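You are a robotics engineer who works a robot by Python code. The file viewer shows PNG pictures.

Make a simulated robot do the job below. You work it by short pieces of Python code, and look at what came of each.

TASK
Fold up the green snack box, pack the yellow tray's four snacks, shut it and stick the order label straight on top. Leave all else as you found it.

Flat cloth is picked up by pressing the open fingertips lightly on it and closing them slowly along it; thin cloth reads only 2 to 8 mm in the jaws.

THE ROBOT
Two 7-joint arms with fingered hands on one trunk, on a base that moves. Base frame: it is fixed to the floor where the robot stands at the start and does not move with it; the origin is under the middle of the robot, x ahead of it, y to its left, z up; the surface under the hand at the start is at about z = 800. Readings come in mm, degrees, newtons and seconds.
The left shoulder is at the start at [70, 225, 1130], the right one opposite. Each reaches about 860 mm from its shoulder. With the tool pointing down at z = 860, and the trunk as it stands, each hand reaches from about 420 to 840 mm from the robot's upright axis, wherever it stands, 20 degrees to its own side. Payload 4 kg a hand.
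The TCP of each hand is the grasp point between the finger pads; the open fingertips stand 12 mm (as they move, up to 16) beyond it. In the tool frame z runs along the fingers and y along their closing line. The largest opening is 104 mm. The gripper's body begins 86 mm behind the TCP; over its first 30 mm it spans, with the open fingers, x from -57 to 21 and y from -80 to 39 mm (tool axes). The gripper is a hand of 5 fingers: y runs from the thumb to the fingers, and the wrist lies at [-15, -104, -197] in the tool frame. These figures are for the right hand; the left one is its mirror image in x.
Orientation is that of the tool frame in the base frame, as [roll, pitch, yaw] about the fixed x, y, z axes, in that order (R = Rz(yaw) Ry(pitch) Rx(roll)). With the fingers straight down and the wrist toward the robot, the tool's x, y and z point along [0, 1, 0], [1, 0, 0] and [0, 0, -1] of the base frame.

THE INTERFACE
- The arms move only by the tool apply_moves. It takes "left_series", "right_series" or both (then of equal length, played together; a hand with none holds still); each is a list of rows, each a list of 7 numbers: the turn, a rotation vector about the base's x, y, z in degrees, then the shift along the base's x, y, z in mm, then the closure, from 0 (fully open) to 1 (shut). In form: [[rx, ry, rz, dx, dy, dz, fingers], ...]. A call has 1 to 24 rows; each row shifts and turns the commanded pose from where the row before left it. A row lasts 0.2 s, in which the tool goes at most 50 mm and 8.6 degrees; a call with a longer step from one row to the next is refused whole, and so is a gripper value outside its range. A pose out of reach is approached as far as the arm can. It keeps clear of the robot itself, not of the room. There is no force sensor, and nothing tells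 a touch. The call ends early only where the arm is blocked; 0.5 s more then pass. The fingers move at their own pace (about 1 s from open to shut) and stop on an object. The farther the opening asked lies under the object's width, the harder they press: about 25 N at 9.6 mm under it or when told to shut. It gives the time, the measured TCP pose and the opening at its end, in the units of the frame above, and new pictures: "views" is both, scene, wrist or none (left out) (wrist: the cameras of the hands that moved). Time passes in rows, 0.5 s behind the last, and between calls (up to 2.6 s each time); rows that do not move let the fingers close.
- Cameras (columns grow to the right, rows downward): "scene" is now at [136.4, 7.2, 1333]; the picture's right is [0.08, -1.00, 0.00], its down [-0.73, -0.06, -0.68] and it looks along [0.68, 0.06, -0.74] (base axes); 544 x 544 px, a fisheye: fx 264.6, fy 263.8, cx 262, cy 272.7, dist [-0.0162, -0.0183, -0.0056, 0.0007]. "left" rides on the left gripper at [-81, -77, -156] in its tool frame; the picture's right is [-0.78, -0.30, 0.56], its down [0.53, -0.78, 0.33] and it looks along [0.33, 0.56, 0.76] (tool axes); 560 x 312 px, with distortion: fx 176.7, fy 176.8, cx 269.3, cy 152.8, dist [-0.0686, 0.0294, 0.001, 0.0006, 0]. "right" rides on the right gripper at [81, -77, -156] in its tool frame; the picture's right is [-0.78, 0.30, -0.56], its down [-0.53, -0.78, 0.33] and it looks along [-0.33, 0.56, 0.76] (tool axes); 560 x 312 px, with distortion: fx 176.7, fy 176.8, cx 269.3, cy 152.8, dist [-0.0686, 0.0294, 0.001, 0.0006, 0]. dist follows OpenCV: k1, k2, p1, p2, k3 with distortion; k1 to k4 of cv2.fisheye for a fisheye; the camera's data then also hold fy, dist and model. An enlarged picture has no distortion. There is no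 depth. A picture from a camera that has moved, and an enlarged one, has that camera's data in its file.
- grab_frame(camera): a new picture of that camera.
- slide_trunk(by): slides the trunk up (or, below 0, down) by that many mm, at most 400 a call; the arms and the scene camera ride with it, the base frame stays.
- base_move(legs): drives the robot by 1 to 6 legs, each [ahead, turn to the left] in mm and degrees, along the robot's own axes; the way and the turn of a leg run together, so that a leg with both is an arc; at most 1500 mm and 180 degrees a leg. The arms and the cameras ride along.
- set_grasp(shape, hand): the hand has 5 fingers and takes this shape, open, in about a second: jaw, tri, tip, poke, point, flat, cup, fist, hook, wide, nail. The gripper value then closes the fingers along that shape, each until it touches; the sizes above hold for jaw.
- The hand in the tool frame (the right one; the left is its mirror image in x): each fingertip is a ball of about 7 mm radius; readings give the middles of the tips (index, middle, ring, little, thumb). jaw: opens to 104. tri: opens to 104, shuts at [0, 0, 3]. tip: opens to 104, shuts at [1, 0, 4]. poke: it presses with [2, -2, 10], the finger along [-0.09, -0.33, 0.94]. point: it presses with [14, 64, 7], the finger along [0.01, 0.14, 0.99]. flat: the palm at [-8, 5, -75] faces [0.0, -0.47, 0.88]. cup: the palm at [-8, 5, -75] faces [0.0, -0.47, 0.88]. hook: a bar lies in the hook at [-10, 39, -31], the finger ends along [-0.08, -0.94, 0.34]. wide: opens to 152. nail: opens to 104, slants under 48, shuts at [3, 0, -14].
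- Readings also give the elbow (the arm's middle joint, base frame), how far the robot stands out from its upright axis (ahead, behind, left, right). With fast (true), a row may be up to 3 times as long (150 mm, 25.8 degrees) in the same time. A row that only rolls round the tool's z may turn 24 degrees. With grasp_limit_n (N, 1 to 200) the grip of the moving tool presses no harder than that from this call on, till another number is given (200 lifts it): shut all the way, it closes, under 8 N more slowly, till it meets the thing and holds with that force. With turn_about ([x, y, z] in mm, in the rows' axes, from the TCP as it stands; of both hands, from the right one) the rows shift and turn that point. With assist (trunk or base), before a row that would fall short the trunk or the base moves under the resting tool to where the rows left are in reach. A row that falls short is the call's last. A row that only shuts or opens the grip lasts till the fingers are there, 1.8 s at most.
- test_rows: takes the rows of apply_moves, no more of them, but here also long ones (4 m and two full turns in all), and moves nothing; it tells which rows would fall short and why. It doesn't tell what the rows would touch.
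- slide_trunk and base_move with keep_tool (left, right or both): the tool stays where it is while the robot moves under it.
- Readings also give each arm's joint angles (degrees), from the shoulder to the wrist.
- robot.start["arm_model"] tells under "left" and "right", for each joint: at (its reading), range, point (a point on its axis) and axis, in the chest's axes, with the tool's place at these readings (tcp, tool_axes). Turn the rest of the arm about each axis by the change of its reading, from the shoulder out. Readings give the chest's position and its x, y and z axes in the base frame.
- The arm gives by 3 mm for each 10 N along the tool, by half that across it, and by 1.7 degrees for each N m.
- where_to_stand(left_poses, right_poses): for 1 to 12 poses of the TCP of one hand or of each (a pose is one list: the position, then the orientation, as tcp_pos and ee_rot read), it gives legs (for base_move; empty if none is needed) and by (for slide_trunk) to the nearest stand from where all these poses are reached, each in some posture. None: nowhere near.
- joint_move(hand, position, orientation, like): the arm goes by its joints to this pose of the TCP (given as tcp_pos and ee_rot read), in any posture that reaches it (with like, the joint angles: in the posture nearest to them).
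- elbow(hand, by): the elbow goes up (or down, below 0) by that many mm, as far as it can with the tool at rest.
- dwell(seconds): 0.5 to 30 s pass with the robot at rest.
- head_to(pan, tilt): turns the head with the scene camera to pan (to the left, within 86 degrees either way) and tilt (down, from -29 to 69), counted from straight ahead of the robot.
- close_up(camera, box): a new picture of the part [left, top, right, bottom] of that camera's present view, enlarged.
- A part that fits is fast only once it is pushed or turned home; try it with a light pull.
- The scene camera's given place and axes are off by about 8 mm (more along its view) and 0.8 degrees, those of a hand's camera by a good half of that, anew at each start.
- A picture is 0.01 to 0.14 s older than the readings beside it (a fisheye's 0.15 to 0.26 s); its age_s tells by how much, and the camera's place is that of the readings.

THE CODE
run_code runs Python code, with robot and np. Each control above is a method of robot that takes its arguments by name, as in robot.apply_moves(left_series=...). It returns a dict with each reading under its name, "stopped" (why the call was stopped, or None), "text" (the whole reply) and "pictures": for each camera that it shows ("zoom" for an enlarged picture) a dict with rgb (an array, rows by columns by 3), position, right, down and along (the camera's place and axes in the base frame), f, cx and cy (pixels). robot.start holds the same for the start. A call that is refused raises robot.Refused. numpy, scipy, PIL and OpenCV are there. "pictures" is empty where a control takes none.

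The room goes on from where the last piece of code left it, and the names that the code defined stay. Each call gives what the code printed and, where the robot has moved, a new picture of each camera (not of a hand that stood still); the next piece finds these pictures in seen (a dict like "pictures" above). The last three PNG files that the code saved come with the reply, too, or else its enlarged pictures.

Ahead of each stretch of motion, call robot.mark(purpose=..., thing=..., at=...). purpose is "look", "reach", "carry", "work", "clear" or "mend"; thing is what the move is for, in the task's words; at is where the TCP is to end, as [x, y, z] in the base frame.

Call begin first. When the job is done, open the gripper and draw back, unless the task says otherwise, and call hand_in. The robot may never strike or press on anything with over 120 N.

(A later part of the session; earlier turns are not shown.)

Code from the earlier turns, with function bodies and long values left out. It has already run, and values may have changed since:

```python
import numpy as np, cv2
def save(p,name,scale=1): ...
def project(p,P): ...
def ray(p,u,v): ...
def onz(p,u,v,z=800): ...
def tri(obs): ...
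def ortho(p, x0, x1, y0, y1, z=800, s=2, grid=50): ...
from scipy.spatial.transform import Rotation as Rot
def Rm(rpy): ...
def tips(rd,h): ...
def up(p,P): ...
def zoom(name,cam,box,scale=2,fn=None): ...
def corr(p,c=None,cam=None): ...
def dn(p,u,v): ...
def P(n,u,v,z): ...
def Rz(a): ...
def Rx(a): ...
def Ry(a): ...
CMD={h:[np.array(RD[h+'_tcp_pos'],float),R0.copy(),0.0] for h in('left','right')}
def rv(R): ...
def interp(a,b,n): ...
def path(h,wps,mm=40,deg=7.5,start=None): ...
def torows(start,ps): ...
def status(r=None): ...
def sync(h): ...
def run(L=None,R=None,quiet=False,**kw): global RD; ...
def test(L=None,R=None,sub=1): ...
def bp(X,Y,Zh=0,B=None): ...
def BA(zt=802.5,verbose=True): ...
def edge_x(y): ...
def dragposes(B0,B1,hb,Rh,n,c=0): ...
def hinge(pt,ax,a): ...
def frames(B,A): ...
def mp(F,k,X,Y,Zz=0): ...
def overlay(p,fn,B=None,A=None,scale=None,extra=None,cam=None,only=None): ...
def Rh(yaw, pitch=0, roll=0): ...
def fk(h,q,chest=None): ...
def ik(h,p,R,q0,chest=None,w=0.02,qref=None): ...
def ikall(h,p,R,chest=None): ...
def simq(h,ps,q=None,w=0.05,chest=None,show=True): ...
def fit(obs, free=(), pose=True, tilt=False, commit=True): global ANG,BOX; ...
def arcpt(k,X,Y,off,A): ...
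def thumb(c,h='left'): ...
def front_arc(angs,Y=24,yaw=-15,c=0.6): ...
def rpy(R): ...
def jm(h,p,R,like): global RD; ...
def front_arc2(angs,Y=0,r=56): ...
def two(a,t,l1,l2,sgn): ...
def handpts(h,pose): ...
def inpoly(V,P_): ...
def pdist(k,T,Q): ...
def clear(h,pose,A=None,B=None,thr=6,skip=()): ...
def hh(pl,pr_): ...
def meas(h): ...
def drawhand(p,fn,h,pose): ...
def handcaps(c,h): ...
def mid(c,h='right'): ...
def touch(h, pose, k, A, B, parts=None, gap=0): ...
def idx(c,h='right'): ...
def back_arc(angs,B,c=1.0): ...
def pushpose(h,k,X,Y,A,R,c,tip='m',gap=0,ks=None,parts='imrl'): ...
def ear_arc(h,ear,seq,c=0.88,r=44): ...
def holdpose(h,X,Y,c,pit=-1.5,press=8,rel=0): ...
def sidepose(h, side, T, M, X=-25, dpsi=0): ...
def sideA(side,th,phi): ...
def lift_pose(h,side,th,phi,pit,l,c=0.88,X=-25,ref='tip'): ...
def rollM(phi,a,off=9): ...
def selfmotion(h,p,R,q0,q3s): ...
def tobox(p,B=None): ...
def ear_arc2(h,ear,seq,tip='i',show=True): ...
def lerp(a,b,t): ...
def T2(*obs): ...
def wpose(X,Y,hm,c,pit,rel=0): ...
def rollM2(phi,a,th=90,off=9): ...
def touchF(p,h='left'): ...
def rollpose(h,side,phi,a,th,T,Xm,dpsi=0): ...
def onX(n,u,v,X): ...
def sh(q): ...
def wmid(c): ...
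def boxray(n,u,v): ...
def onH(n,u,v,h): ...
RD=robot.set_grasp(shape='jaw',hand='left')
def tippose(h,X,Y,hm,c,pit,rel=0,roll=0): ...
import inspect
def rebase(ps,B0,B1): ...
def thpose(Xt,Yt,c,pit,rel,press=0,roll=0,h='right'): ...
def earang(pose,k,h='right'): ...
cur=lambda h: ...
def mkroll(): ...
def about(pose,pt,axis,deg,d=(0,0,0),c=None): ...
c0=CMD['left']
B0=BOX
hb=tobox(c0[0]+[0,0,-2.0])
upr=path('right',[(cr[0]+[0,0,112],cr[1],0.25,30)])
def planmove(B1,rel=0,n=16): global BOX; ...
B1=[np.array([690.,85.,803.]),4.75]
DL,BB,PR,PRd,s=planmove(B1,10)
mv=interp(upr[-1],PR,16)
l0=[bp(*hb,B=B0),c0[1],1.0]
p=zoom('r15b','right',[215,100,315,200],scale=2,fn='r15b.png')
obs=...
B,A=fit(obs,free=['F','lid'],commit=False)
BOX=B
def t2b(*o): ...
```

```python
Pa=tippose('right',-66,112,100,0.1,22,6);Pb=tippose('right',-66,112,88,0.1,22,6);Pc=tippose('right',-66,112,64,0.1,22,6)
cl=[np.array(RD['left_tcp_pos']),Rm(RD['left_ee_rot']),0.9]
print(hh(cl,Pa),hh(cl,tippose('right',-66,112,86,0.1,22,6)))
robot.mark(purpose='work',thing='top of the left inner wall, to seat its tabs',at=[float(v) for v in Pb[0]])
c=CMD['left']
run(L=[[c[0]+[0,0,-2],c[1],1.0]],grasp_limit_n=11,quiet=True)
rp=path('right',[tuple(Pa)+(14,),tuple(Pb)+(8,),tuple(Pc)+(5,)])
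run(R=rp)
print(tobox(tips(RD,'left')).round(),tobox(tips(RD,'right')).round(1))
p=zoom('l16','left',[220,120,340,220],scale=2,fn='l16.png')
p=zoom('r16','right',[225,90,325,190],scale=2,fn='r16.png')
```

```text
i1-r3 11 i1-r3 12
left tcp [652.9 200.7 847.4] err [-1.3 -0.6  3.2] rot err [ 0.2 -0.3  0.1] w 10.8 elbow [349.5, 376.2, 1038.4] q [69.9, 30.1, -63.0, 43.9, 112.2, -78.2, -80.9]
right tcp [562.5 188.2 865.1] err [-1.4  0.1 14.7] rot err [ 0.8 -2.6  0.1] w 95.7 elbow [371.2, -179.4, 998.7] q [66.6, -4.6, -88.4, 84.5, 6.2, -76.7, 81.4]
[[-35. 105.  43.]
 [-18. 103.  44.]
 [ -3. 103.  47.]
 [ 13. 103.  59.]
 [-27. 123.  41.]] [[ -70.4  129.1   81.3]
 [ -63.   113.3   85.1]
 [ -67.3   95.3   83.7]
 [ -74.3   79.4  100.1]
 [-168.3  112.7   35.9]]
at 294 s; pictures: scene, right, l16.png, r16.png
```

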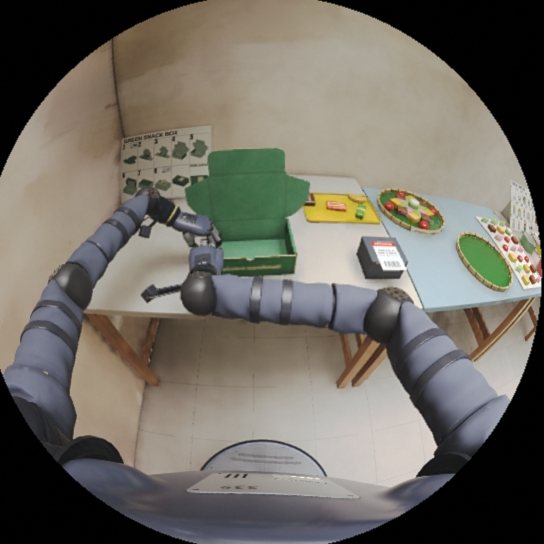

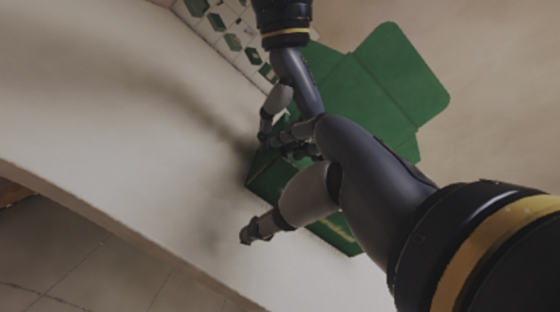

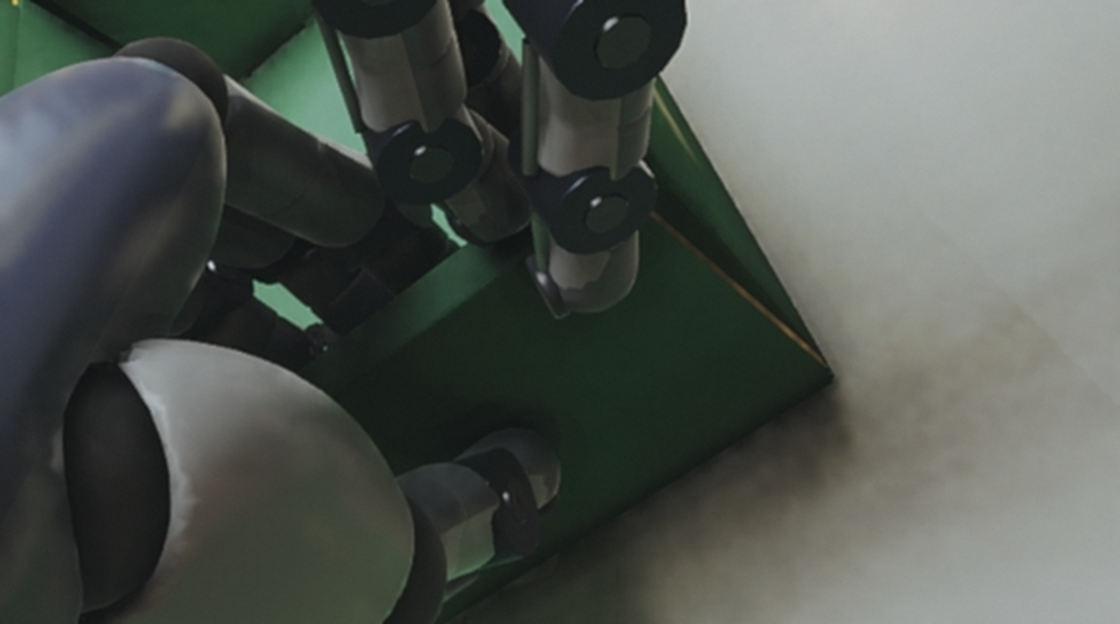

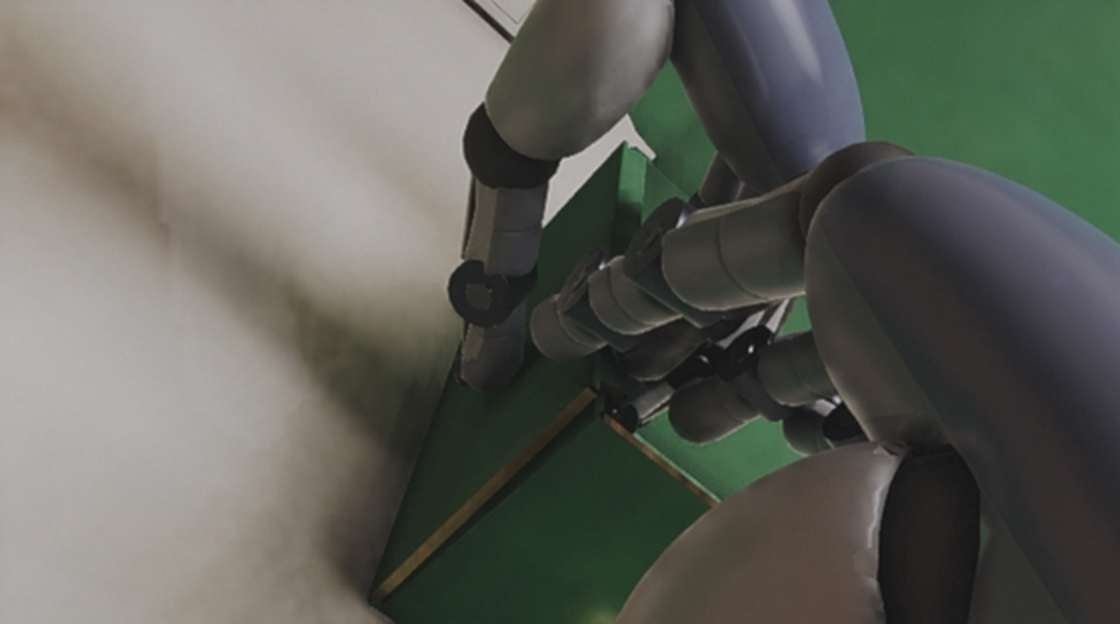

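```python
robot.mark(purpose='clear',thing='left wall of the green snack box',at=[float(v) for v in PR[0]])
Pu=tippose('right',-78,88,120,0.1,22,6)
rp=path('right',[tuple(Pa)+(18,),tuple(Pu)+(20,)])
c=CMD['left'];lo=[c[0]+Rz(BOX[1])@[0,-2,0],c[1],0.76]
run(R=rp,L=[c,c,[c[0],c[1],0.88],lo],grasp_limit_n=200)
print(tobox(tips(RD,'left')).round())
p=zoom('l17','left',[220,120,340,220],scale=2,fn='l17.png')
p=zoom('r17','right',[215,100,315,200],scale=2,fn='r17.png')
```

```text
left tcp [654.2 198.4 844.8] err [-0.3 -0.9  0.6] rot err [-0.  -0.1  0. ] w 19.3 elbow [352.0, 373.7, 1035.3] q [69.8, 30.1, -62.9, 44.4, 112.2, -78.1, -80.4]
right tcp [559.  161.2 907.5] err [ 3.5 -1.4  1.1] rot err [ 0.1  0.  -0.1] w 93.4 elbow [387.1, -204.8, 1036.3] q [73.2, 0.1, -86.5, 92.8, 15.7, -81.4, 79.9]
[[-34.  96.  41.]
 [-17.  94.  41.]
 [ -0.  94.  45.]
 [ 13.  93.  57.]
 [-26. 129.  37.]]
at 295 s; pictures: scene, right, left, l17.png, r17.png
```

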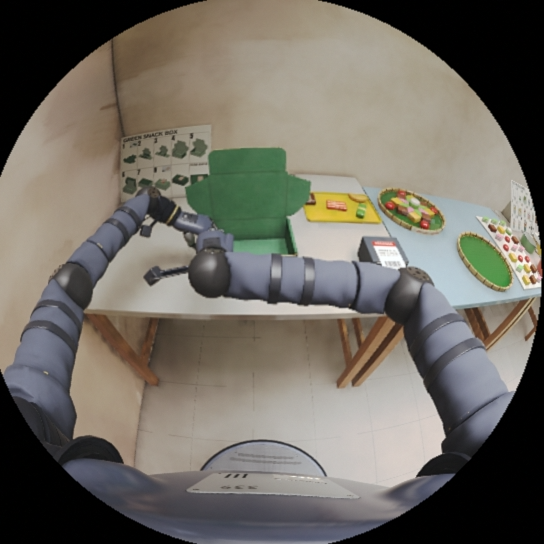

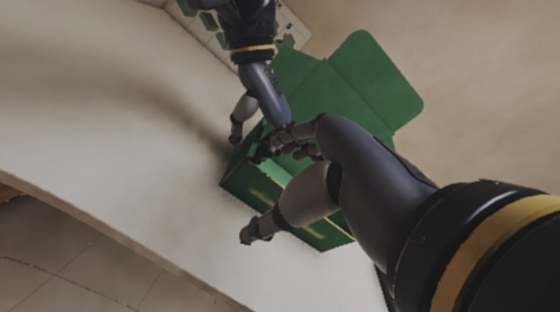

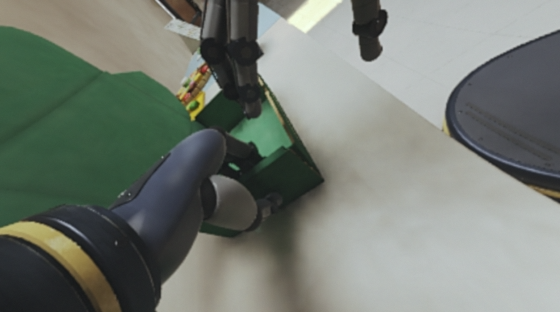

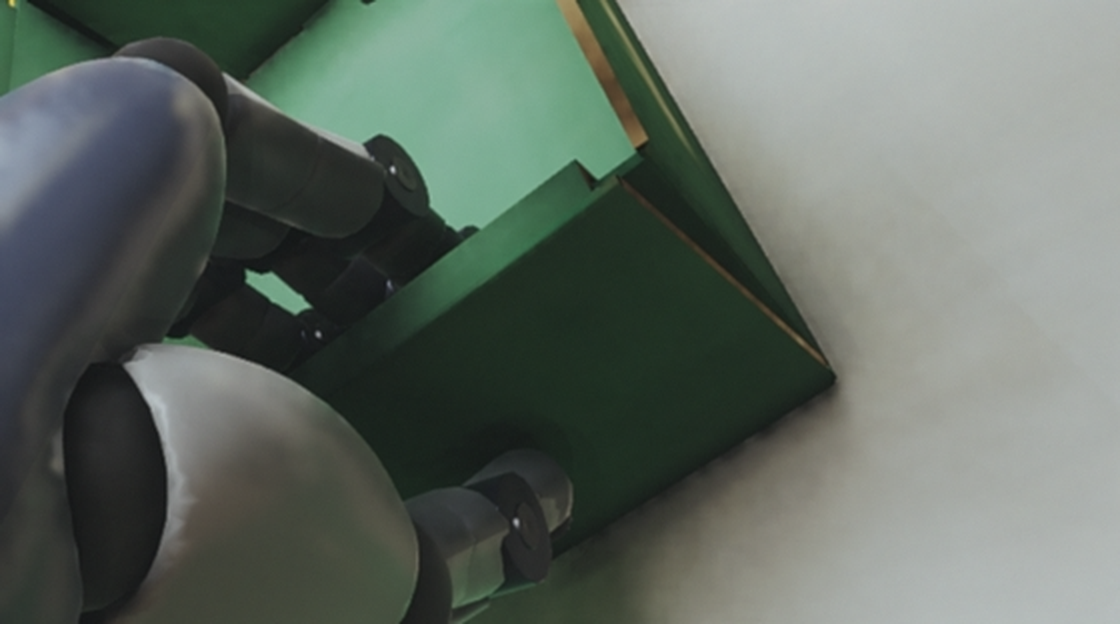

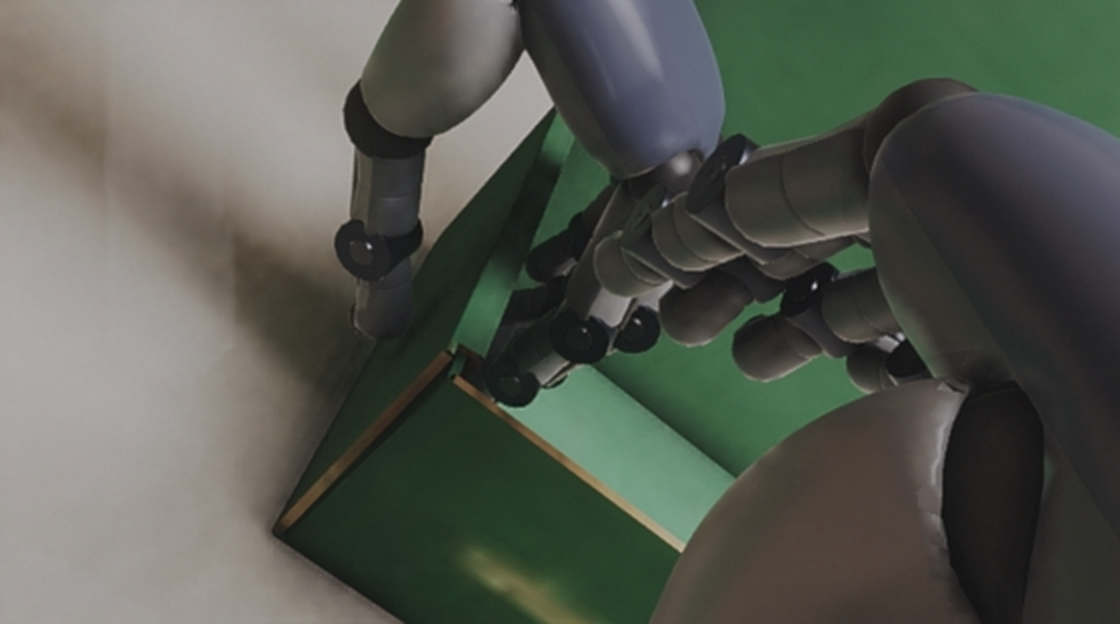

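```python
print('outer top corner',t2b(('l17',620,179),('r17',447,352))[0])
print('strip inner',t2b(('l17',575,161),('r17',484,358))[0])
print('strip outer',t2b(('l17',594,189),('r17',457,345))[0])
print('bottom',t2b(('l17',834,376),('r17',275,531))[0])
p=zoom('r17b','right',[238,140,278,180],scale=2,fn='r17b.png')
p=zoom('l17b','left',[240,135,300,180],scale=2,fn='l17b.png')
```

```text
outer top corner [-79.3 118.3  78.3]
strip inner [-74.6 110.7  79.3]
strip outer [-75.4 117.   78.5]
bottom [-78.3 117.8   2. ]
at 295 s; pictures: r17b.png, l17b.png
```

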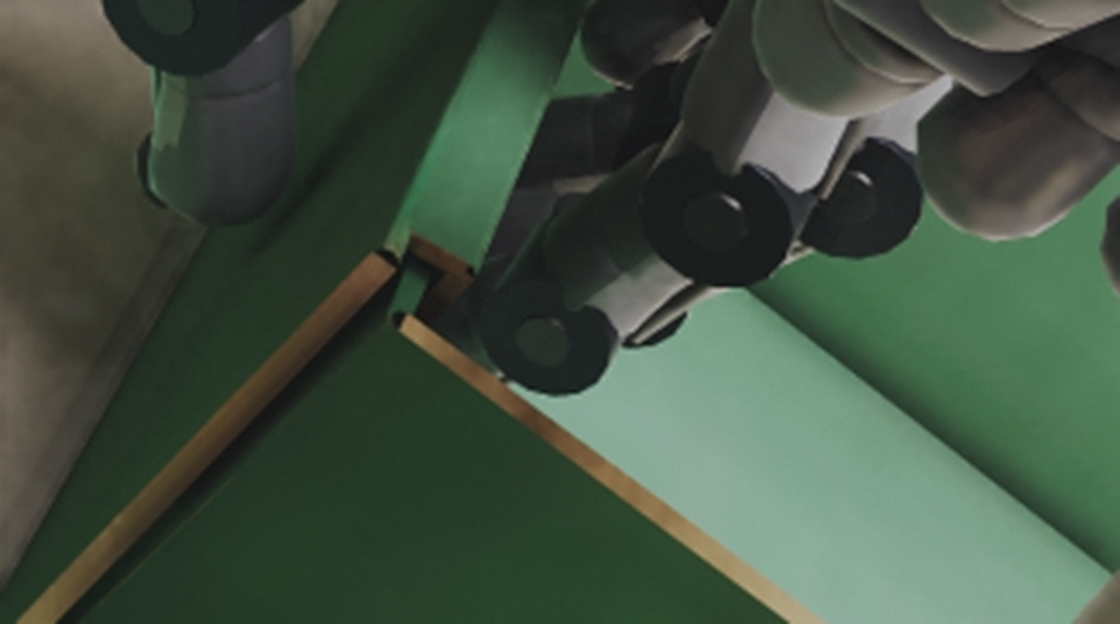

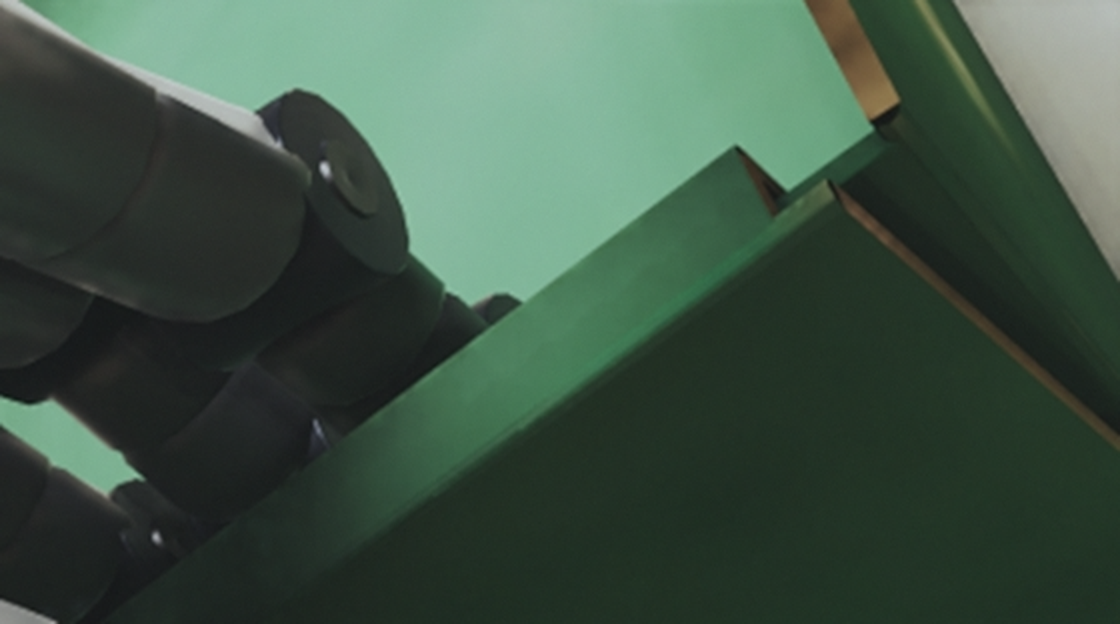

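```python
p=zoom('t1','scene',[298,165,390,257],scale=2,fn='t1.png')
p=zoom('card','scene',[120,120,215,215],scale=2,fn='card.png')
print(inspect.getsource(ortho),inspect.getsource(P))
```

```text
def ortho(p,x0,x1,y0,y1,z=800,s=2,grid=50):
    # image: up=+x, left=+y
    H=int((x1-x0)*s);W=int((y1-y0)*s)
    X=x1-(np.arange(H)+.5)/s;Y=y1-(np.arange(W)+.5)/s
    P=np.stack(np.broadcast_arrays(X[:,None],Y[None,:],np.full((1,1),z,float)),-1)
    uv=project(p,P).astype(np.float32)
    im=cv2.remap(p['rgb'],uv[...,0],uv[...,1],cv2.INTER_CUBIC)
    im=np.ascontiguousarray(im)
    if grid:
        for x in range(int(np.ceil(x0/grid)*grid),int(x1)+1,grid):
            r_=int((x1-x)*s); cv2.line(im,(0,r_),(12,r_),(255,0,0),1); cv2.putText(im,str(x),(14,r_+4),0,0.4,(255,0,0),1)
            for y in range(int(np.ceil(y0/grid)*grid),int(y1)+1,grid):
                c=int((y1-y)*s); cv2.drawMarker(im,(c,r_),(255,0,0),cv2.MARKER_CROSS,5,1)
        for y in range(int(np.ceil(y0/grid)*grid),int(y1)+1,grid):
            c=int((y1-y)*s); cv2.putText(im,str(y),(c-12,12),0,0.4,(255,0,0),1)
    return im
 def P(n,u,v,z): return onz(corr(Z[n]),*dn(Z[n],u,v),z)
at 295 s; pictures: t1.png, card.png
```

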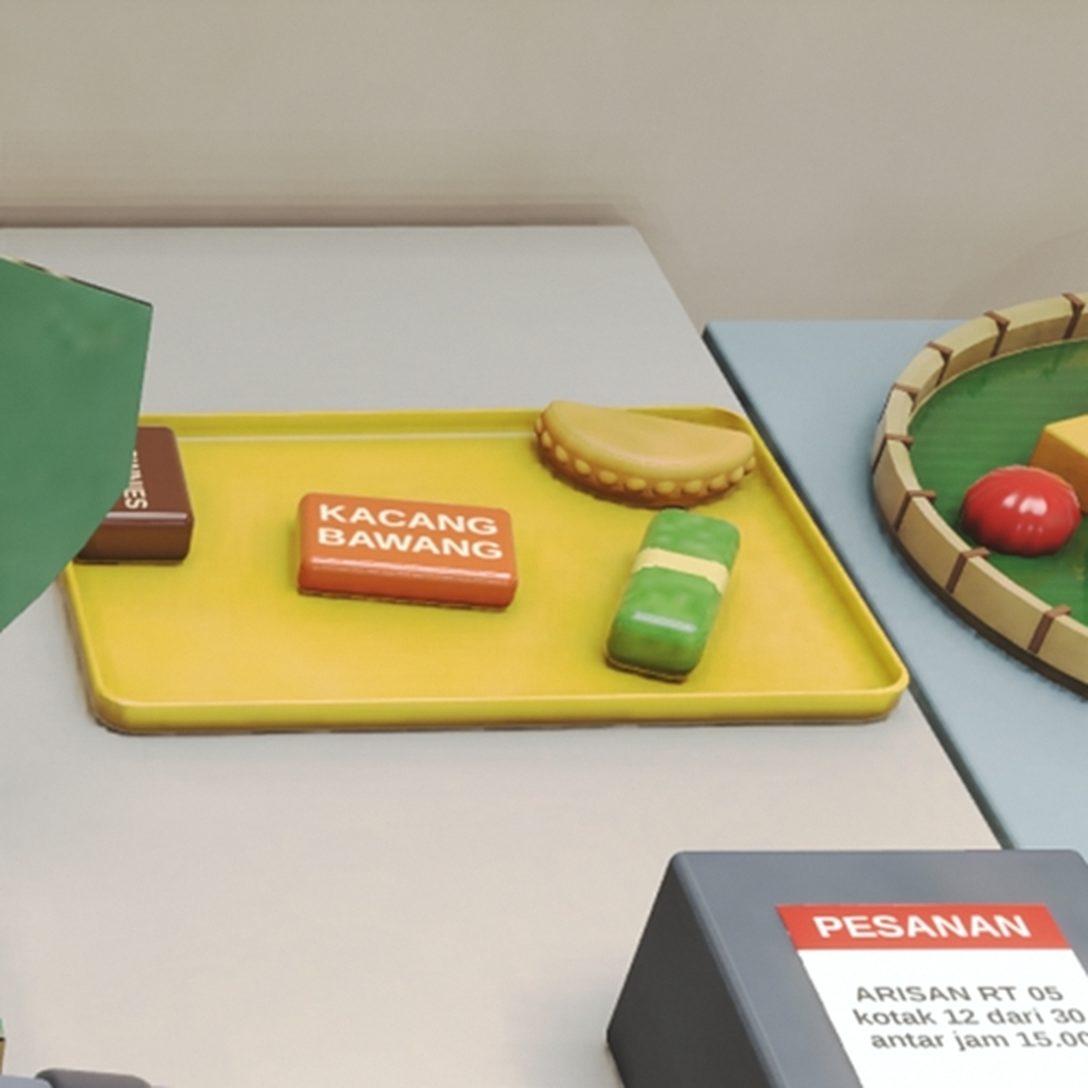

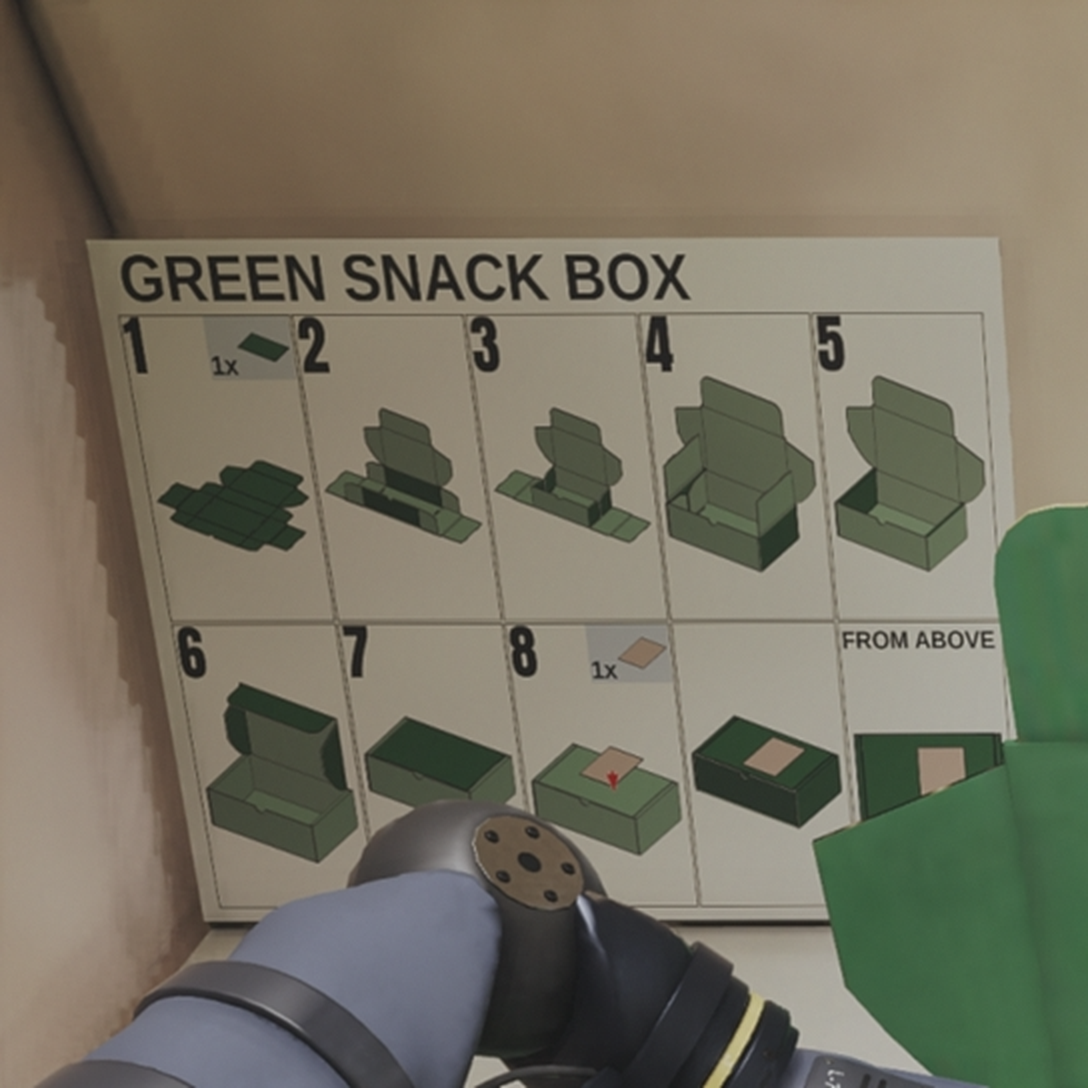

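```python
for nm,pts in dict(kac_bot=[(297,594,805),(512,611,805)],kac_top=[(303,494,826),(511,508,826),(517,582,823),(300,566,823)],brow=[(189,562,805),(192,518,832),(175,428,832),(80,562,805)],
  lem=[(607,665,807),(688,682,807),(655,510,828),(740,522,828),(660,630,832),(697,525,832)],pas=[(535,425,812),(755,462,812),(650,505,806),(555,402,826),(750,436,826)],
  tray=[(105,732,802),(895,718,802),(735,408,818),(130,416,818),(100,700,818),(905,685,818)],disp=[(675,855,874),(1075,851,874),(608,1045,802)]).items():
    print(nm,[tuple(P('t1',*q)[:2].round()) for q in pts])
```

```text
kac_bot [(np.float64(974.0), np.float64(-164.0)), (np.float64(969.0), np.float64(-242.0))]
kac_top [(np.float64(1010.0), np.float64(-166.0)), (np.float64(1006.0), np.float64(-242.0)), (np.float64(960.0), np.float64(-238.0)), (np.float64(965.0), np.float64(-161.0))]
brow [(np.float64(993.0), np.float64(-125.0)), (np.float64(980.0), np.float64(-121.0)), (np.float64(1044.0), np.float64(-119.0)), (np.float64(990.0), np.float64(-84.0))]
lem [(np.float64(933.0), np.float64(-270.0)), (np.float64(925.0), np.float64(-297.0)), (np.float64(1005.0), np.float64(-295.0)), (np.float64(999.0), np.float64(-324.0)), (np.float64(919.0), np.float64(-279.0)), (np.float64(989.0), np.float64(-306.0))]
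pas [(np.float64(1093.0), np.float64(-268.0)), (np.float64(1071.0), np.float64(-350.0)), (np.float64(1046.0), np.float64(-307.0)), (np.float64(1086.0), np.float64(-272.0)), (np.float64(1065.0), np.float64(-343.0))]
tray [(np.float64(886.0), np.float64(-89.0)), (np.float64(915.0), np.float64(-369.0)), (np.float64(1102.0), np.float64(-347.0)), (np.float64(1078.0), np.float64(-105.0)), (np.float64(882.0), np.float64(-85.0)), (np.float64(912.0), np.float64(-366.0))]
disp [(np.float64(738.0), np.float64(-237.0)), (np.float64(748.0), np.float64(-353.0)), (np.float64(735.0), np.float64(-237.0))]
at 295 s; pictures: none, as the robot has not moved
```

```python
def gR(yaw,lean=0,pit=0):
    # lean>0: the hand leans toward its index side (about the closing line)
    return Rh(yaw,pit)@Ry(-lean)
R_=gR(90,20);print((R_@[0,0,-100]).round(),(R_@[-28,0,0]).round())
def cw(wd): return 1-wd/104
def okpose(X,Y,rel,lean,pit,wd,h=14):
    return clear('right',[bp(X,Y,h),gR(BOX[1]+rel,lean,pit),cw(wd)],thr=3,skip=('base',)).replace('TABLE','T') 
def rng(rel,lean,pit,wd):
    ok=lambda X,Y: not [s for s in okpose(X,Y,rel,lean,pit,wd).split(' | ') if s and not s.startswith('T:')]
    X0=-10;Y0=0
    xs=[X for X in range(-70,71,3) if ok(X,Y0)];ys=[Y for Y in range(-99,100,3) if ok(X0,Y)]
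    return (min(xs),max(xs)) if xs else None,(min(ys),max(ys)) if ys else None
for rel,lean,pit,wd in [(90,0,0,54),(90,20,0,50),(90,30,0,50),(90,20,0,38),(90,20,-15,38),(90,20,15,38),(90,0,0,78),(90,20,0,88),(0,0,0,54),(45,0,0,54),(60,0,0,54)]:
    print(rel,lean,pit,wd,rng(rel,lean,pit,wd))
print('legs',P('s0',845,612,0).round(),P('s0',885,612,0).round(),P('s0',400,575,0).round())
```

```text
[-34.   0.  94.] [26. -0. 10.]
90 0 0 54 ((-58, 23), (-54, 39))
90 20 0 50 ((-31, 29), (-54, 42))
90 30 0 50 ((-13, 35), (-54, 42))
90 20 0 38 ((-31, 29), (-54, 45))
90 20 -15 38 ((-31, 29), (-66, 36))
90 20 15 38 ((-25, 32), (-39, 57))
90 0 0 78 ((-58, 23), (-99, 36))
90 20 0 88 ((-31, 32), (-45, 36))
0 0 0 54 ((-70, 8), (-51, 84))
45 0 0 54 ((-34, 8), (-66, 54))
60 0 0 54 ((-40, 8), (-60, 48))
legs [ 594. -375.    0.] [ 601. -468.    0.] [596. 703.   0.]
at 295 s; pictures: none, as the robot has not moved
```

```python
from scipy.optimize import differential_evolution
import itertools,time
IT=dict(kac=(40,23,0),bro=(35,21.5,20),lem=(43,16,20),pas=(43,21,0))
HP={}
for k,(a,b,ln) in IT.items():
    N,Q,r=handpts('right',[np.array([0,0,14.]),gR(0,ln),cw(2*b+7)]);m=Q[:,2]<260
    HP[k]=(Q[m][::2],r[m][::2])
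def rect(c,yaw,a,b,n=5):
    u=np.array([np.cos(yaw),np.sin(yaw)]);v=np.array([-u[1],u[0]])
    return c,u,v,a,b
def sdf(Rc,Pn,rr=6):
    c,u,v,a,b=Rc;d=np.stack([np.abs((Pn-c)@v)-a+rr,np.abs((Pn-c)@u)-b+rr],-1)
    return np.linalg.norm(np.maximum(d,0),axis=-1)+np.minimum(d.max(-1),0)-rr
E=np.array([(s,t) for s in np.linspace(-1,1,7) for t in(-1,1)]+[(s,0) for s in(-1,1)]);E[np.abs(E).min(1)==1]*=0.96
def score(x,order,show=False):
    Rs={};out=[]
    for i,k in enumerate(order):
        X,Y,rel,off=x[4*i:4*i+4];a,b,ln=IT[k];Rc=rect(np.array([X,Y]),np.radians(rel),a,b);c,u,v=Rc[:3]
        Pn=c+E[:,:1]*a*v+E[:,1:]*b*u
        o=[(Pn[:,0]+62).min(),(76-Pn[:,0]).min(),(100-np.abs(Pn[:,1])).min()]
        Q,r=HP[k];q=c+off*v+Q[:,:1]*u+Q[:,1:2]*v;h=Q[:,2]
        dz=h-79
        def wall(d): return np.where(dz<0,d,np.where(d>0,np.hypot(d,dz),np.where(d>-10,dz,np.hypot(d+10,dz))))-r
        o+=[wall(109-np.abs(q[:,1])).min(),wall(q[:,0]+77+h.clip(0,79)*0.05).min(),(76+(h-79).clip(0)*0.08-q[:,0]-r).min()]
        lowm=h-r<25
        for k2,R2 in Rs.items(): o+=[sdf(R2,Pn).min(),(sdf(R2,q[lowm])-r[lowm]).min()+2]
        Rs[k]=Rc;out.append(min(o))
        if show: print(k,np.round([X,Y,rel,off]),np.round(o))
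    return -min(out)-0.05*np.mean(out)
res=[];t0=time.time()
for order in [('bro','lem','pas','kac'),('bro','kac','lem','pas'),('kac','bro','pas','lem'),('kac','pas','bro','lem'),('kac','bro','lem','pas')]:
    bd=[]
    for k in order: bd+=[(-45,50),(-80,80),(15,110),(-14,14)]
    s=differential_evolution(score,bd,args=(order,),popsize=6,maxiter=130,tol=0,seed=1,polish=False,mutation=(0.4,0.8),recombination=0.9)
    res.append((s.fun,order,s.x));print(order,round(-s.fun,1),round(time.time()-t0))
    if time.time()-t0>45: break
res.sort(key=lambda t:t[0])
for f,o,x in res[:2]: score(x,o,True);print()
```

```text
('bro', 'lem', 'pas', 'kac') -2.6 30
('bro', 'kac', 'lem', 'pas') 0.2 61
bro [-17. -57.  49.  -7.] [ 6. 54.  6. 13.  7. 32.]
kac [32. -9. 95. 10.] [54.  4. 66. 48. 80.  4.  4.  4.]
lem [-13.  48.  67. -11.] [ 5. 45. 21.  5. 20. 29. 52. 28.  5.  5.]
pas [-13.  49.  67.   4.] [ 3. 43. 17.  1. 31. 30. 48. 28.  1. 19. -0. 10.]

bro [ -7.  41.  21. -14.] [24. 51. 20. 27. 20. 20.]
lem [  2. -49.  62.  -5.] [21. 30. 18. 19. 28. 18. 24. 18.]
pas [-8. 45. 21.  9.] [20. 51.  9. 21. 20. 24. -1.  4. 20. 55.]
kac [  3. -48.  62.  -1.] [21. 29. 14. 14. 48.  8. 16. 13. -3. 11. 14.  9.]
at 295 s; pictures: none, as the robot has not moved
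```

```python
for k,(a,b,ln) in IT.items():
    N,Q,r=handpts('right',[np.array([0,0,14.]),gR(0,ln),cw(2*b+7)]);m=Q[:,2]<230
    idx_=np.where(m)[0];keep=[idx_[0]]
    for i in idx_[::-1]:
        if np.min(np.linalg.norm(Q[keep]-Q[i],axis=1))>11: keep.append(i)
    HP[k]=(Q[keep],r[keep])
def scoreV(x,order,show=False):
    x=np.atleast_2d(x.T);Rs={};out=[]
    for i,k in enumerate(order):
        X,Y,rel,off=x[:,4*i:4*i+4].T;a,b,ln=IT[k];t=np.radians(rel)
        c=np.stack([X,Y],1);u=np.stack([np.cos(t),np.sin(t)],1);v=np.stack([-u[:,1],u[:,0]],1)
        ext=lambda n,u=u,v=v,a=a,b=b:(a-6)*np.abs((v*n).sum(-1))+(b-6)*np.abs((u*n).sum(-1))+6
        ex,ey=ext(np.array([1,0])),ext(np.array([0,1]))
        o=[X-ex+64,76-X-ex,101-np.abs(Y)-ey]
        Q,r=HP[k];q=(c+off[:,None]*v)[:,None]+Q[None,:,:1]*u[:,None]+Q[None,:,1:2]*v[:,None];h=Q[:,2];dz=h-79
        def wall(d): return (np.where(dz<0,d,np.where(d>0,np.hypot(d,dz),np.where(d>-10,dz,np.hypot(d+10,dz))))-r).min(1)
        o+=[wall(109-np.abs(q[...,1])),wall(q[...,0]+77+h.clip(0,79)*0.05),(76+(h-79).clip(0)*0.08-q[...,0]-r).min(1)]
        lm=h-r<25
        for k2,(c2,u2,v2,a2,b2,ext2) in Rs.items():
            o.append(np.max([np.abs(((c-c2)*n).sum(1))-ext(n)-ext2(n) for n in(u,v,u2,v2)],0))
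            D=q[:,lm]-c2[:,None];d=np.stack([np.abs((D*v2[:,None]).sum(-1))-a2+6,np.abs((D*u2[:,None]).sum(-1))-b2+6],-1)
            o.append((np.linalg.norm(np.maximum(d,0),axis=-1)+np.minimum(d.max(-1),0)-6-r[lm]).min(1)+2)
        Rs[k]=(c,u,v,a,b,ext);out.append(np.min(o,0))
        if show: print(k,np.round(x[0,4*i:4*i+4]),np.round(np.array(o)[:,0]))
    return -np.min(out,0)-0.1*np.mean(out,0)
res=[];t0=time.time()
for order in itertools.permutations(IT):
    bd=[]
    for k in order: bd+=[(-45,50),(-80,80),(5,115),(-14,14)]
    s=differential_evolution(scoreV,bd,args=(order,),popsize=6,maxiter=260,tol=0,seed=1,polish=False,mutation=(0.4,0.7),recombination=0.9,vectorized=True,updating='deferred')
    res.append((s.fun,order,s.x))
    if time.time()-t0>50: break
res.sort(key=lambda t:t[0]);print([(round(-f,1),o) for f,o,x in res])
for f,o,x in res[:4]: scoreV(x,o,True);print()
```

```text
[(np.float64(1.7), ('lem', 'pas', 'kac', 'bro')), (np.float64(1.4), ('kac', 'bro', 'lem', 'pas')), (np.float64(1.2), ('lem', 'bro', 'kac', 'pas')), (np.float64(1.2), ('kac', 'pas', 'lem', 'bro')), (np.float64(1.1), ('kac', 'lem', 'bro', 'pas')), (np.float64(-1.1), ('lem', 'kac', 'bro', 'pas')), (np.float64(-2.1), ('kac', 'pas', 'bro', 'lem')), (np.float64(-2.3), ('kac', 'bro', 'pas', 'lem')), (np.float64(-3.0), ('bro', 'pas', 'kac', 'lem')), (np.float64(-3.1), ('lem', 'kac', 'pas', 'bro')), (np.float64(-3.4), ('bro', 'kac', 'lem', 'pas')), (np.float64(-3.5), ('bro', 'lem', 'pas', 'kac')), (np.float64(-3.8), ('bro', 'kac', 'pas', 'lem')), (np.float64(-4.4), ('kac', 'lem', 'pas', 'bro')), (np.float64(-4.6), ('lem', 'bro', 'pas', 'kac')), (np.float64(-4.6), ('bro', 'lem', 'kac', 'pas')), (np.float64(-4.9), ('bro', 'pas', 'lem', 'kac'))]
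lem [ 31.  18. 115.  -6.] [51.  2. 52. 33. 44. 11.]
pas [-31. -53.  17.  -9.] [ 2. 76.  2.  6.  2. 41. 17. 26.]
kac [-26.  55.  25.   8.] [ 2. 66.  2.  9.  2. 41.  2.  2. 17. 56.]
bro [ 36. -60.  80.  10.] [63.  3. 15.  3. 40.  2. 21.  2.  2. 11. 55. 36.]

kac [-19. -63.  63.   3.] [ 1. 51.  1.  1. 22. 33.]
bro [-28.  14.  90. -12.] [ 1. 69. 66. 32. 17. 48. 19.  1.]
lem [ 31. -21.  99.  -3.] [50.  1. 58. 33. 35.  3.  1.  3.  1.  1.]
pas [19. 54. 33. 14.] [44. 19.  2.  1. 43.  1. 61. 67.  1.  4. 14. 41.]

lem [-26.  45.   7. -14.] [18. 81. 12. 29.  2. 40.]
bro [ 29.  53. 108.  11.] [55.  9. 19.  1. 35. 26.  2.  1.]
kac [ 30. -23.  78.  14.] [51.  3. 48. 38. 69.  1.  1. 18. 17.  1.]
pas [-30. -55.  13.  -9.] [ 5. 78.  1.  1.  1. 41. 11. 49. 31. 66.  1.  1.]

kac [-19. -65.  68.  14.] [ 1. 51.  2.  1. 15. 45.]
pas [-29.  13.  17.  -1.] [ 3. 74. 43. 67.  1. 42.  1. 26.]
lem [22. 49. 60. -1.] [43. 11. 19.  1. 43.  1. 77. 58.  1.  2.]
bro [ 39. -27.  94.   5.] [67.  1. 50. 27. 35.  1.  1.  1.  1. 18. 20.  1.]
at 295 s; pictures: none, as the robot has not moved
```

```python
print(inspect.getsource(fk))
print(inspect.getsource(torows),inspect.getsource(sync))
G=dict(kac=[np.array([995,-204,818.]),gR(-3.5)],pas=[np.array([1078,-309,818.]),gR(-15)],bro=[np.array([1017,-102,820.]),gR(93,20)],lem=[np.array([970,-299,818.]),gR(71,20)])
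D=dict(kac=[bp(-27,54,14),gR(BOX[1]+18)],pas=[bp(-27,-46,14),gR(BOX[1]+12)],bro=[bp(29,-52,15),gR(BOX[1]+90,20)],lem=[bp(29,8,14),gR(BOX[1]+90,20)])
for sx in [270,300,330]:
    print('stand',sx)
    for nm,S in(('G',G),('D',D)):
        for k,(p_,R_) in S.items():
            q,e=ik('right',p_-[sx,0,0],R_,[50,25,-50,80,50,-60,-20],w=0.02)
            q2,e2=ik('right',p_-[sx,0,-110],R_,q,w=0.02)
            print('  ',nm,k,q.round(),round(e,1),fk('right',q)[2][3].round(),'up',q2.round(),round(e2,1))
```

```text
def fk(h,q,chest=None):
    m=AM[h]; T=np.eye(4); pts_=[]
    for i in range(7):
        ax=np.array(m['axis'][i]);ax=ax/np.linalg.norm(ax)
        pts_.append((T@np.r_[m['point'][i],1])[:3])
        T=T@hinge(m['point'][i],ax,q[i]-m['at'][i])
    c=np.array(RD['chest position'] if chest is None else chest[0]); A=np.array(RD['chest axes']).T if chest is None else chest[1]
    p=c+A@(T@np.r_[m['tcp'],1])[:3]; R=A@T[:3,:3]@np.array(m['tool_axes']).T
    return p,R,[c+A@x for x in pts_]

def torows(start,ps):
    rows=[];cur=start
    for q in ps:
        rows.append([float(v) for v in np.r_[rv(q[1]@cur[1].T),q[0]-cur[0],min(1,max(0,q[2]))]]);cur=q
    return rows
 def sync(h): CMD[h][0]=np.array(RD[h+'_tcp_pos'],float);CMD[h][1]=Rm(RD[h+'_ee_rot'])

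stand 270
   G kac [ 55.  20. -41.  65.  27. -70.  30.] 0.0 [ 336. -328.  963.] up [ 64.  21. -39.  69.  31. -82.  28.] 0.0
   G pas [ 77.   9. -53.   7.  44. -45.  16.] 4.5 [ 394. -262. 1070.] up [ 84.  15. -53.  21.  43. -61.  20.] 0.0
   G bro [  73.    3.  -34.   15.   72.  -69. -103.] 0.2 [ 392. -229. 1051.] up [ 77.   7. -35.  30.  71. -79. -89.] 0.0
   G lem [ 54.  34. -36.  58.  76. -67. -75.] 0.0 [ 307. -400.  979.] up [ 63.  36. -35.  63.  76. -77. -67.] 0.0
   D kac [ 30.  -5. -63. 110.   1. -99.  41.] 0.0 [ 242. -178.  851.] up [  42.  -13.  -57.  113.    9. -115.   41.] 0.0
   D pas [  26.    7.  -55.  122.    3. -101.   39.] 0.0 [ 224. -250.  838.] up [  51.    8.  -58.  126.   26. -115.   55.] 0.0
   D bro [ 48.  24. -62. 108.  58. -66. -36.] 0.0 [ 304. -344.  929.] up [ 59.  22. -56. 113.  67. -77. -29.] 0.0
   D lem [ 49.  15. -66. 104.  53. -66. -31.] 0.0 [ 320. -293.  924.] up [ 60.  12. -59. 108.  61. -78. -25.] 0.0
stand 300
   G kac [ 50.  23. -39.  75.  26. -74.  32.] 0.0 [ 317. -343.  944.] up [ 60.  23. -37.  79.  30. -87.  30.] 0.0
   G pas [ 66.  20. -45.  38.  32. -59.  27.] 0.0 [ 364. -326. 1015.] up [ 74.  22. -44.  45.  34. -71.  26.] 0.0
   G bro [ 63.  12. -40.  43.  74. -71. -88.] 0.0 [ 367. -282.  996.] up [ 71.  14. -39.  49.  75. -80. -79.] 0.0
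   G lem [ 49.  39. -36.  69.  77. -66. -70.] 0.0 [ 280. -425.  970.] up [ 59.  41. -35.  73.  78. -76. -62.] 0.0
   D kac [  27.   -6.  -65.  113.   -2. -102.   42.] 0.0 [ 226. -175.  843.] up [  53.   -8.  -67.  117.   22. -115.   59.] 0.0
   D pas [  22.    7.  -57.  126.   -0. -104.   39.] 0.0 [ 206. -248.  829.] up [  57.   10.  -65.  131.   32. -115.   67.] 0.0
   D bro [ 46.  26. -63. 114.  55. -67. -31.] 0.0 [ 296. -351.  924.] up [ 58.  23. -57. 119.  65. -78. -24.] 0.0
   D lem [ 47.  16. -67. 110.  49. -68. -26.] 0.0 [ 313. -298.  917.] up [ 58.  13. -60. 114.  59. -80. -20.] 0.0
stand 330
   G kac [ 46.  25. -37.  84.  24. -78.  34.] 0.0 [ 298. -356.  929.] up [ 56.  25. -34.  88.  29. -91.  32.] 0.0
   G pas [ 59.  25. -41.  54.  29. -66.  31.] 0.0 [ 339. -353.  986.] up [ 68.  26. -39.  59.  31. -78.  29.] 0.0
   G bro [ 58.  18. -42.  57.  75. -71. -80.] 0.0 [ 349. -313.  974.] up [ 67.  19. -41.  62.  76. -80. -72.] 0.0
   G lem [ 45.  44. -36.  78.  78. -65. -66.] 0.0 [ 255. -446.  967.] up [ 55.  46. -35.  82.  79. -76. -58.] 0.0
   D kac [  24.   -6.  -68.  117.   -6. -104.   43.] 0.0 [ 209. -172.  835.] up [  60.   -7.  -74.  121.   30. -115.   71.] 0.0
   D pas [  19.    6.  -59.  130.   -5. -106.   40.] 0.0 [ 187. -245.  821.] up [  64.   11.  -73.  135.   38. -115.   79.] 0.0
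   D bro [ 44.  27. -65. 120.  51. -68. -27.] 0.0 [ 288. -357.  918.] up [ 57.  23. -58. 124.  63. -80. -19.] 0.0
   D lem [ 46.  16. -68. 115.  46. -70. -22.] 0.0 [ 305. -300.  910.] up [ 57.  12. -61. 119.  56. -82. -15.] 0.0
at 295 s; pictures: none, as the robot has not moved
```

```python
def spline(h,wps,mm=42,deg=7.8,start=None,ease=True):
    # smooth path through waypoints [pos,R,c]; rows about evenly spaced
    from scipy.interpolate import PchipInterpolator
    from scipy.spatial.transform import Slerp
    W=[start or CMD[h]]+[list(w) for w in wps]
    d=[max(np.linalg.norm(b[0]-a[0])/mm,np.linalg.norm(rv(b[1]@a[1].T))/deg,1e-3) for a,b in zip(W[:-1],W[1:])]
    t=np.r_[0,np.cumsum(d)];Pp=PchipInterpolator(t,np.array([w[0] for w in W]));Cc=PchipInterpolator(t,[w[2] for w in W]);S=Slerp(t,Rot.from_matrix(np.array([w[1] for w in W])))
    tt=np.linspace(0,t[-1],600);pp=Pp(tt);RR=S(tt)
    s=np.r_[0,np.cumsum(np.maximum(np.linalg.norm(np.diff(pp,axis=0),axis=1)/mm,np.degrees((RR[1:]*RR[:-1].inv()).magnitude())/deg)+1e-9)]
    n=max(1,int(np.ceil(s[-1])));ts=np.interp(np.linspace(0,s[-1],n+1)[1:],s,tt);ts=np.minimum(ts,t[-1])
    return [[Pp(x),S(x).as_matrix(),float(np.clip(Cc(x),0,1))] for x in ts]
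from scipy.spatial.transform import Rotation as Rot
def upz(x,dz,c=None): return [x[0]+[0,0,dz],x[1],x[2] if c is None else c]
def Rl(a,b,t): return lerp([np.zeros(3),a,0],[np.zeros(3),b,0],t)[1]
def carry(g,d,c):
    ga=[np.r_[g[0][:2],880],g[1],c];da=[np.r_[d[0][:2],915],d[1],c]
    v1=[np.array([835,min(-195,g[0][1]*0.5-100),925.]),Rl(g[1],d[1],0.35),c];v2=[np.array([700,-95,928.]),Rl(g[1],d[1],0.75),c]
    return [ga,v1,v2,da,[d[0],d[1],c]]
SX,TZ=310,80
off=np.array([SX,0,TZ])
q=np.array(RD['right_joint angles'],float)
cur_=[CMD['right'][0]+off*[1,0,1],CMD['right'][1],0.3]
seq=[spline('right',[[np.array([880,-60,1000.]),gR(10),0.3],[np.array([985,-204,915.]),G['kac'][1],0.3],G['kac']+[0.3]],start=cur_)]
order=['kac','pas','bro','lem']
for i,k in enumerate(order):
    seq.append(spline('right',carry(G[k],D[k],0.5),start=seq[-1][-1]))
    if i<3:
        w=carry(G[order[i+1]],D[k],0.4)
        seq.append(spline('right',w[3::-1]+[G[order[i+1]]+[0.4]],start=seq[-1][-1]))
for s_ in seq:
    qs=simq('right',[[x[0]-off,x[1],x[2]] for x in s_],q,show=False);q=qs[-1]
    el=np.array([fk('right',x)[2][3]+off for x in qs])
    cl_=set(clear('right',x,thr=10,skip=('base','F','SL','IL','TL','eFL','eBL')) for x in s_[:-3] if x[0][2]>870)
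    print(len(s_),q.round(),'q6',min(x[5] for x in qs).round(),'elbow end',el[-1].round(),'min z',el[el[:,2].argmin()].round(),cl_)
```

```text
13 [ 62.  32. -78.  71.  39. -54.  54.] q6 -83.0 elbow end [ 639. -385. 1079.] min z [ 639. -385. 1079.] {'', 'dR:t1(out)9,t2(out)10', 'lid:t1(out)3 | tuck:palm(in)-11,t0(out)-7,t1(out)1', 'lid:t1(out)3,t2(out)9 | tuck:t0(out)-6,palm(out)-4,t1(out)-0', 'lid:t1(out)4,t2(out)8 | tuck:t0(out)-1,t1(out)5 | dR:t1(out)4,t2(out)6', 'lid:t1(out)4,t0(out)8 | tuck:palm(in)-15,t0(out)-6,t1(out)4'}
18 [ 54.   3. -98. 107.  16. -86.  80.] q6 -99.0 elbow end [ 646. -224. 1013.] min z [ 646. -224. 1013.] {''}
21 [ 68.  21. -74.  31.  52. -44.  35.] q6 -100.0 elbow end [ 674. -325. 1095.] min z [ 657. -220. 1028.] {''}
19 [ 53.  20. -96. 120.  14. -86.  82.] q6 -100.0 elbow end [ 632. -318. 1016.] min z [ 632. -318. 1016.] {''}
17 [ 67.  15. -75.  36. 109. -53. -97.] q6 -97.0 elbow end [ 680. -293. 1088.] min z [ 644. -315. 1031.] {''}
17 [ 57.  29. -89. 109.  51. -44. -22.] q6 -55.0 elbow end [ 629. -370. 1046.] min z [ 629. -370. 1046.] {''}
16 [ 60.  46. -74.  64. 104. -42. -77.] q6 -54.0 elbow end [ 594. -449. 1092.] min z [ 638. -374. 1065.] {''}
18 [ 55.  20. -88. 104.  46. -48. -17.] q6 -59.0 elbow end [ 642. -317. 1029.] min z [ 642. -317. 1029.] {''}
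at 295 s; pictures: none, as the robot has not moved
```

```python
def Rs(h,hd,tilt=0,roll=0):
    # handshake: fingers level toward heading hd (tilt>0: pointing down), index up
    z=np.array([1.,0,0]);y=np.array([0,1. if h=='left' else -1.,0]);x=np.cross(y,z)
    return Rz(hd)@Ry(tilt)@np.stack([x,y,z],1)@Rz(roll)
cl=CMD['left'];cr=CMD['right']
LP=[np.array([490,385,905.]),Rs('left',-22,12),0.5]
lp=spline('left',[[cl[0]+[0,0,35],cl[1],0.7],[cl[0]+[-12,8,72],cl[1],0.65],[np.array([570,300,935.]),Rl(cl[1],LP[1],0.45),0.55],LP],mm=36)
RP=[np.array([680,-204,915.]),G['kac'][1],0.3]
rp=spline('right',[[np.array([575,40,930.]),Rl(cr[1],RP[1],0.3),0.2],[np.array([640,-130,925.]),Rl(cr[1],RP[1],0.8),0.3],RP],mm=36)
n=max(len(lp),len(rp));print(len(lp),len(rp))
for i in range(n):
    a=lp[min(i,len(lp)-1)];b=rp[min(i,len(rp)-1)]
    print(i,hh(a,b),'|',clear('left',a,thr=5),'|',clear('right',b,thr=8))
ql=simq('left',lp,show=False);print(ql[-1].round(),[fk('left',x)[2][3].round() for x in ql[::4]])
qr=simq('right',rp,show=False);print(qr[-1].round(),fk('right',qr[-1])[2][3].round())
r=test(L=lp,R=rp)
```

```text
22 11
0 i1-i3 30 |  | 
1 i1-i2 50 |  | 
2 i1-i2 91 |  | 
3 i1-i1 138 |  | 
4 i1-i1 188 |  | 
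5 i1-cam 222 |  | 
6 i1-cam 250 |  | 
7 i2-cam 284 |  | 
8 i2-cam 320 |  | 
9 i3-cam 357 |  | 
10 i3-cam 394 |  | 
11 i3-cam 406 |  | 
12 i3-cam 418 |  | 
13 i3-cam 431 |  | 
14 i3-cam 444 |  | 
15 t2-cam 453 |  | 
16 t2-cam 458 |  | 
17 t2-cam 463 |  | 
18 t2-cam 469 |  | 
19 t2-cam 475 |  | 
20 t2-cam 481 |  | 
21 t2-cam 487 |  | 
[-27.  35.  13. 129. 164.  36. -43.] [array([ 351.,  381., 1051.]), array([ 280.,  463., 1038.]), array([ 183.,  518., 1029.]), array([  94.,  535., 1018.]), array([ 15., 501., 957.]), array([-28., 439., 898.])]
[ 77.  37. -73.  83.  51. -73.  49.] [ 339. -411. 1073.]
every row is in reach
left fingertips at the last pose, as now bent (base frame): [[502.0, 401.0, 912.0], [499.0, 403.0, 894.0], [492.0, 405.0, 879.0], [479.0, 413.0, 868.0], [486.0, 371.0, 906.0]]
right fingertips at the last pose, as now bent (base frame): [[736.0, -203.0, 912.0], [734.0, -219.0, 912.0], [733.0, -236.0, 915.0], [732.0, -251.0, 933.0], [626.0, -202.0, 913.0]]
at 295 s; pictures: scene
```

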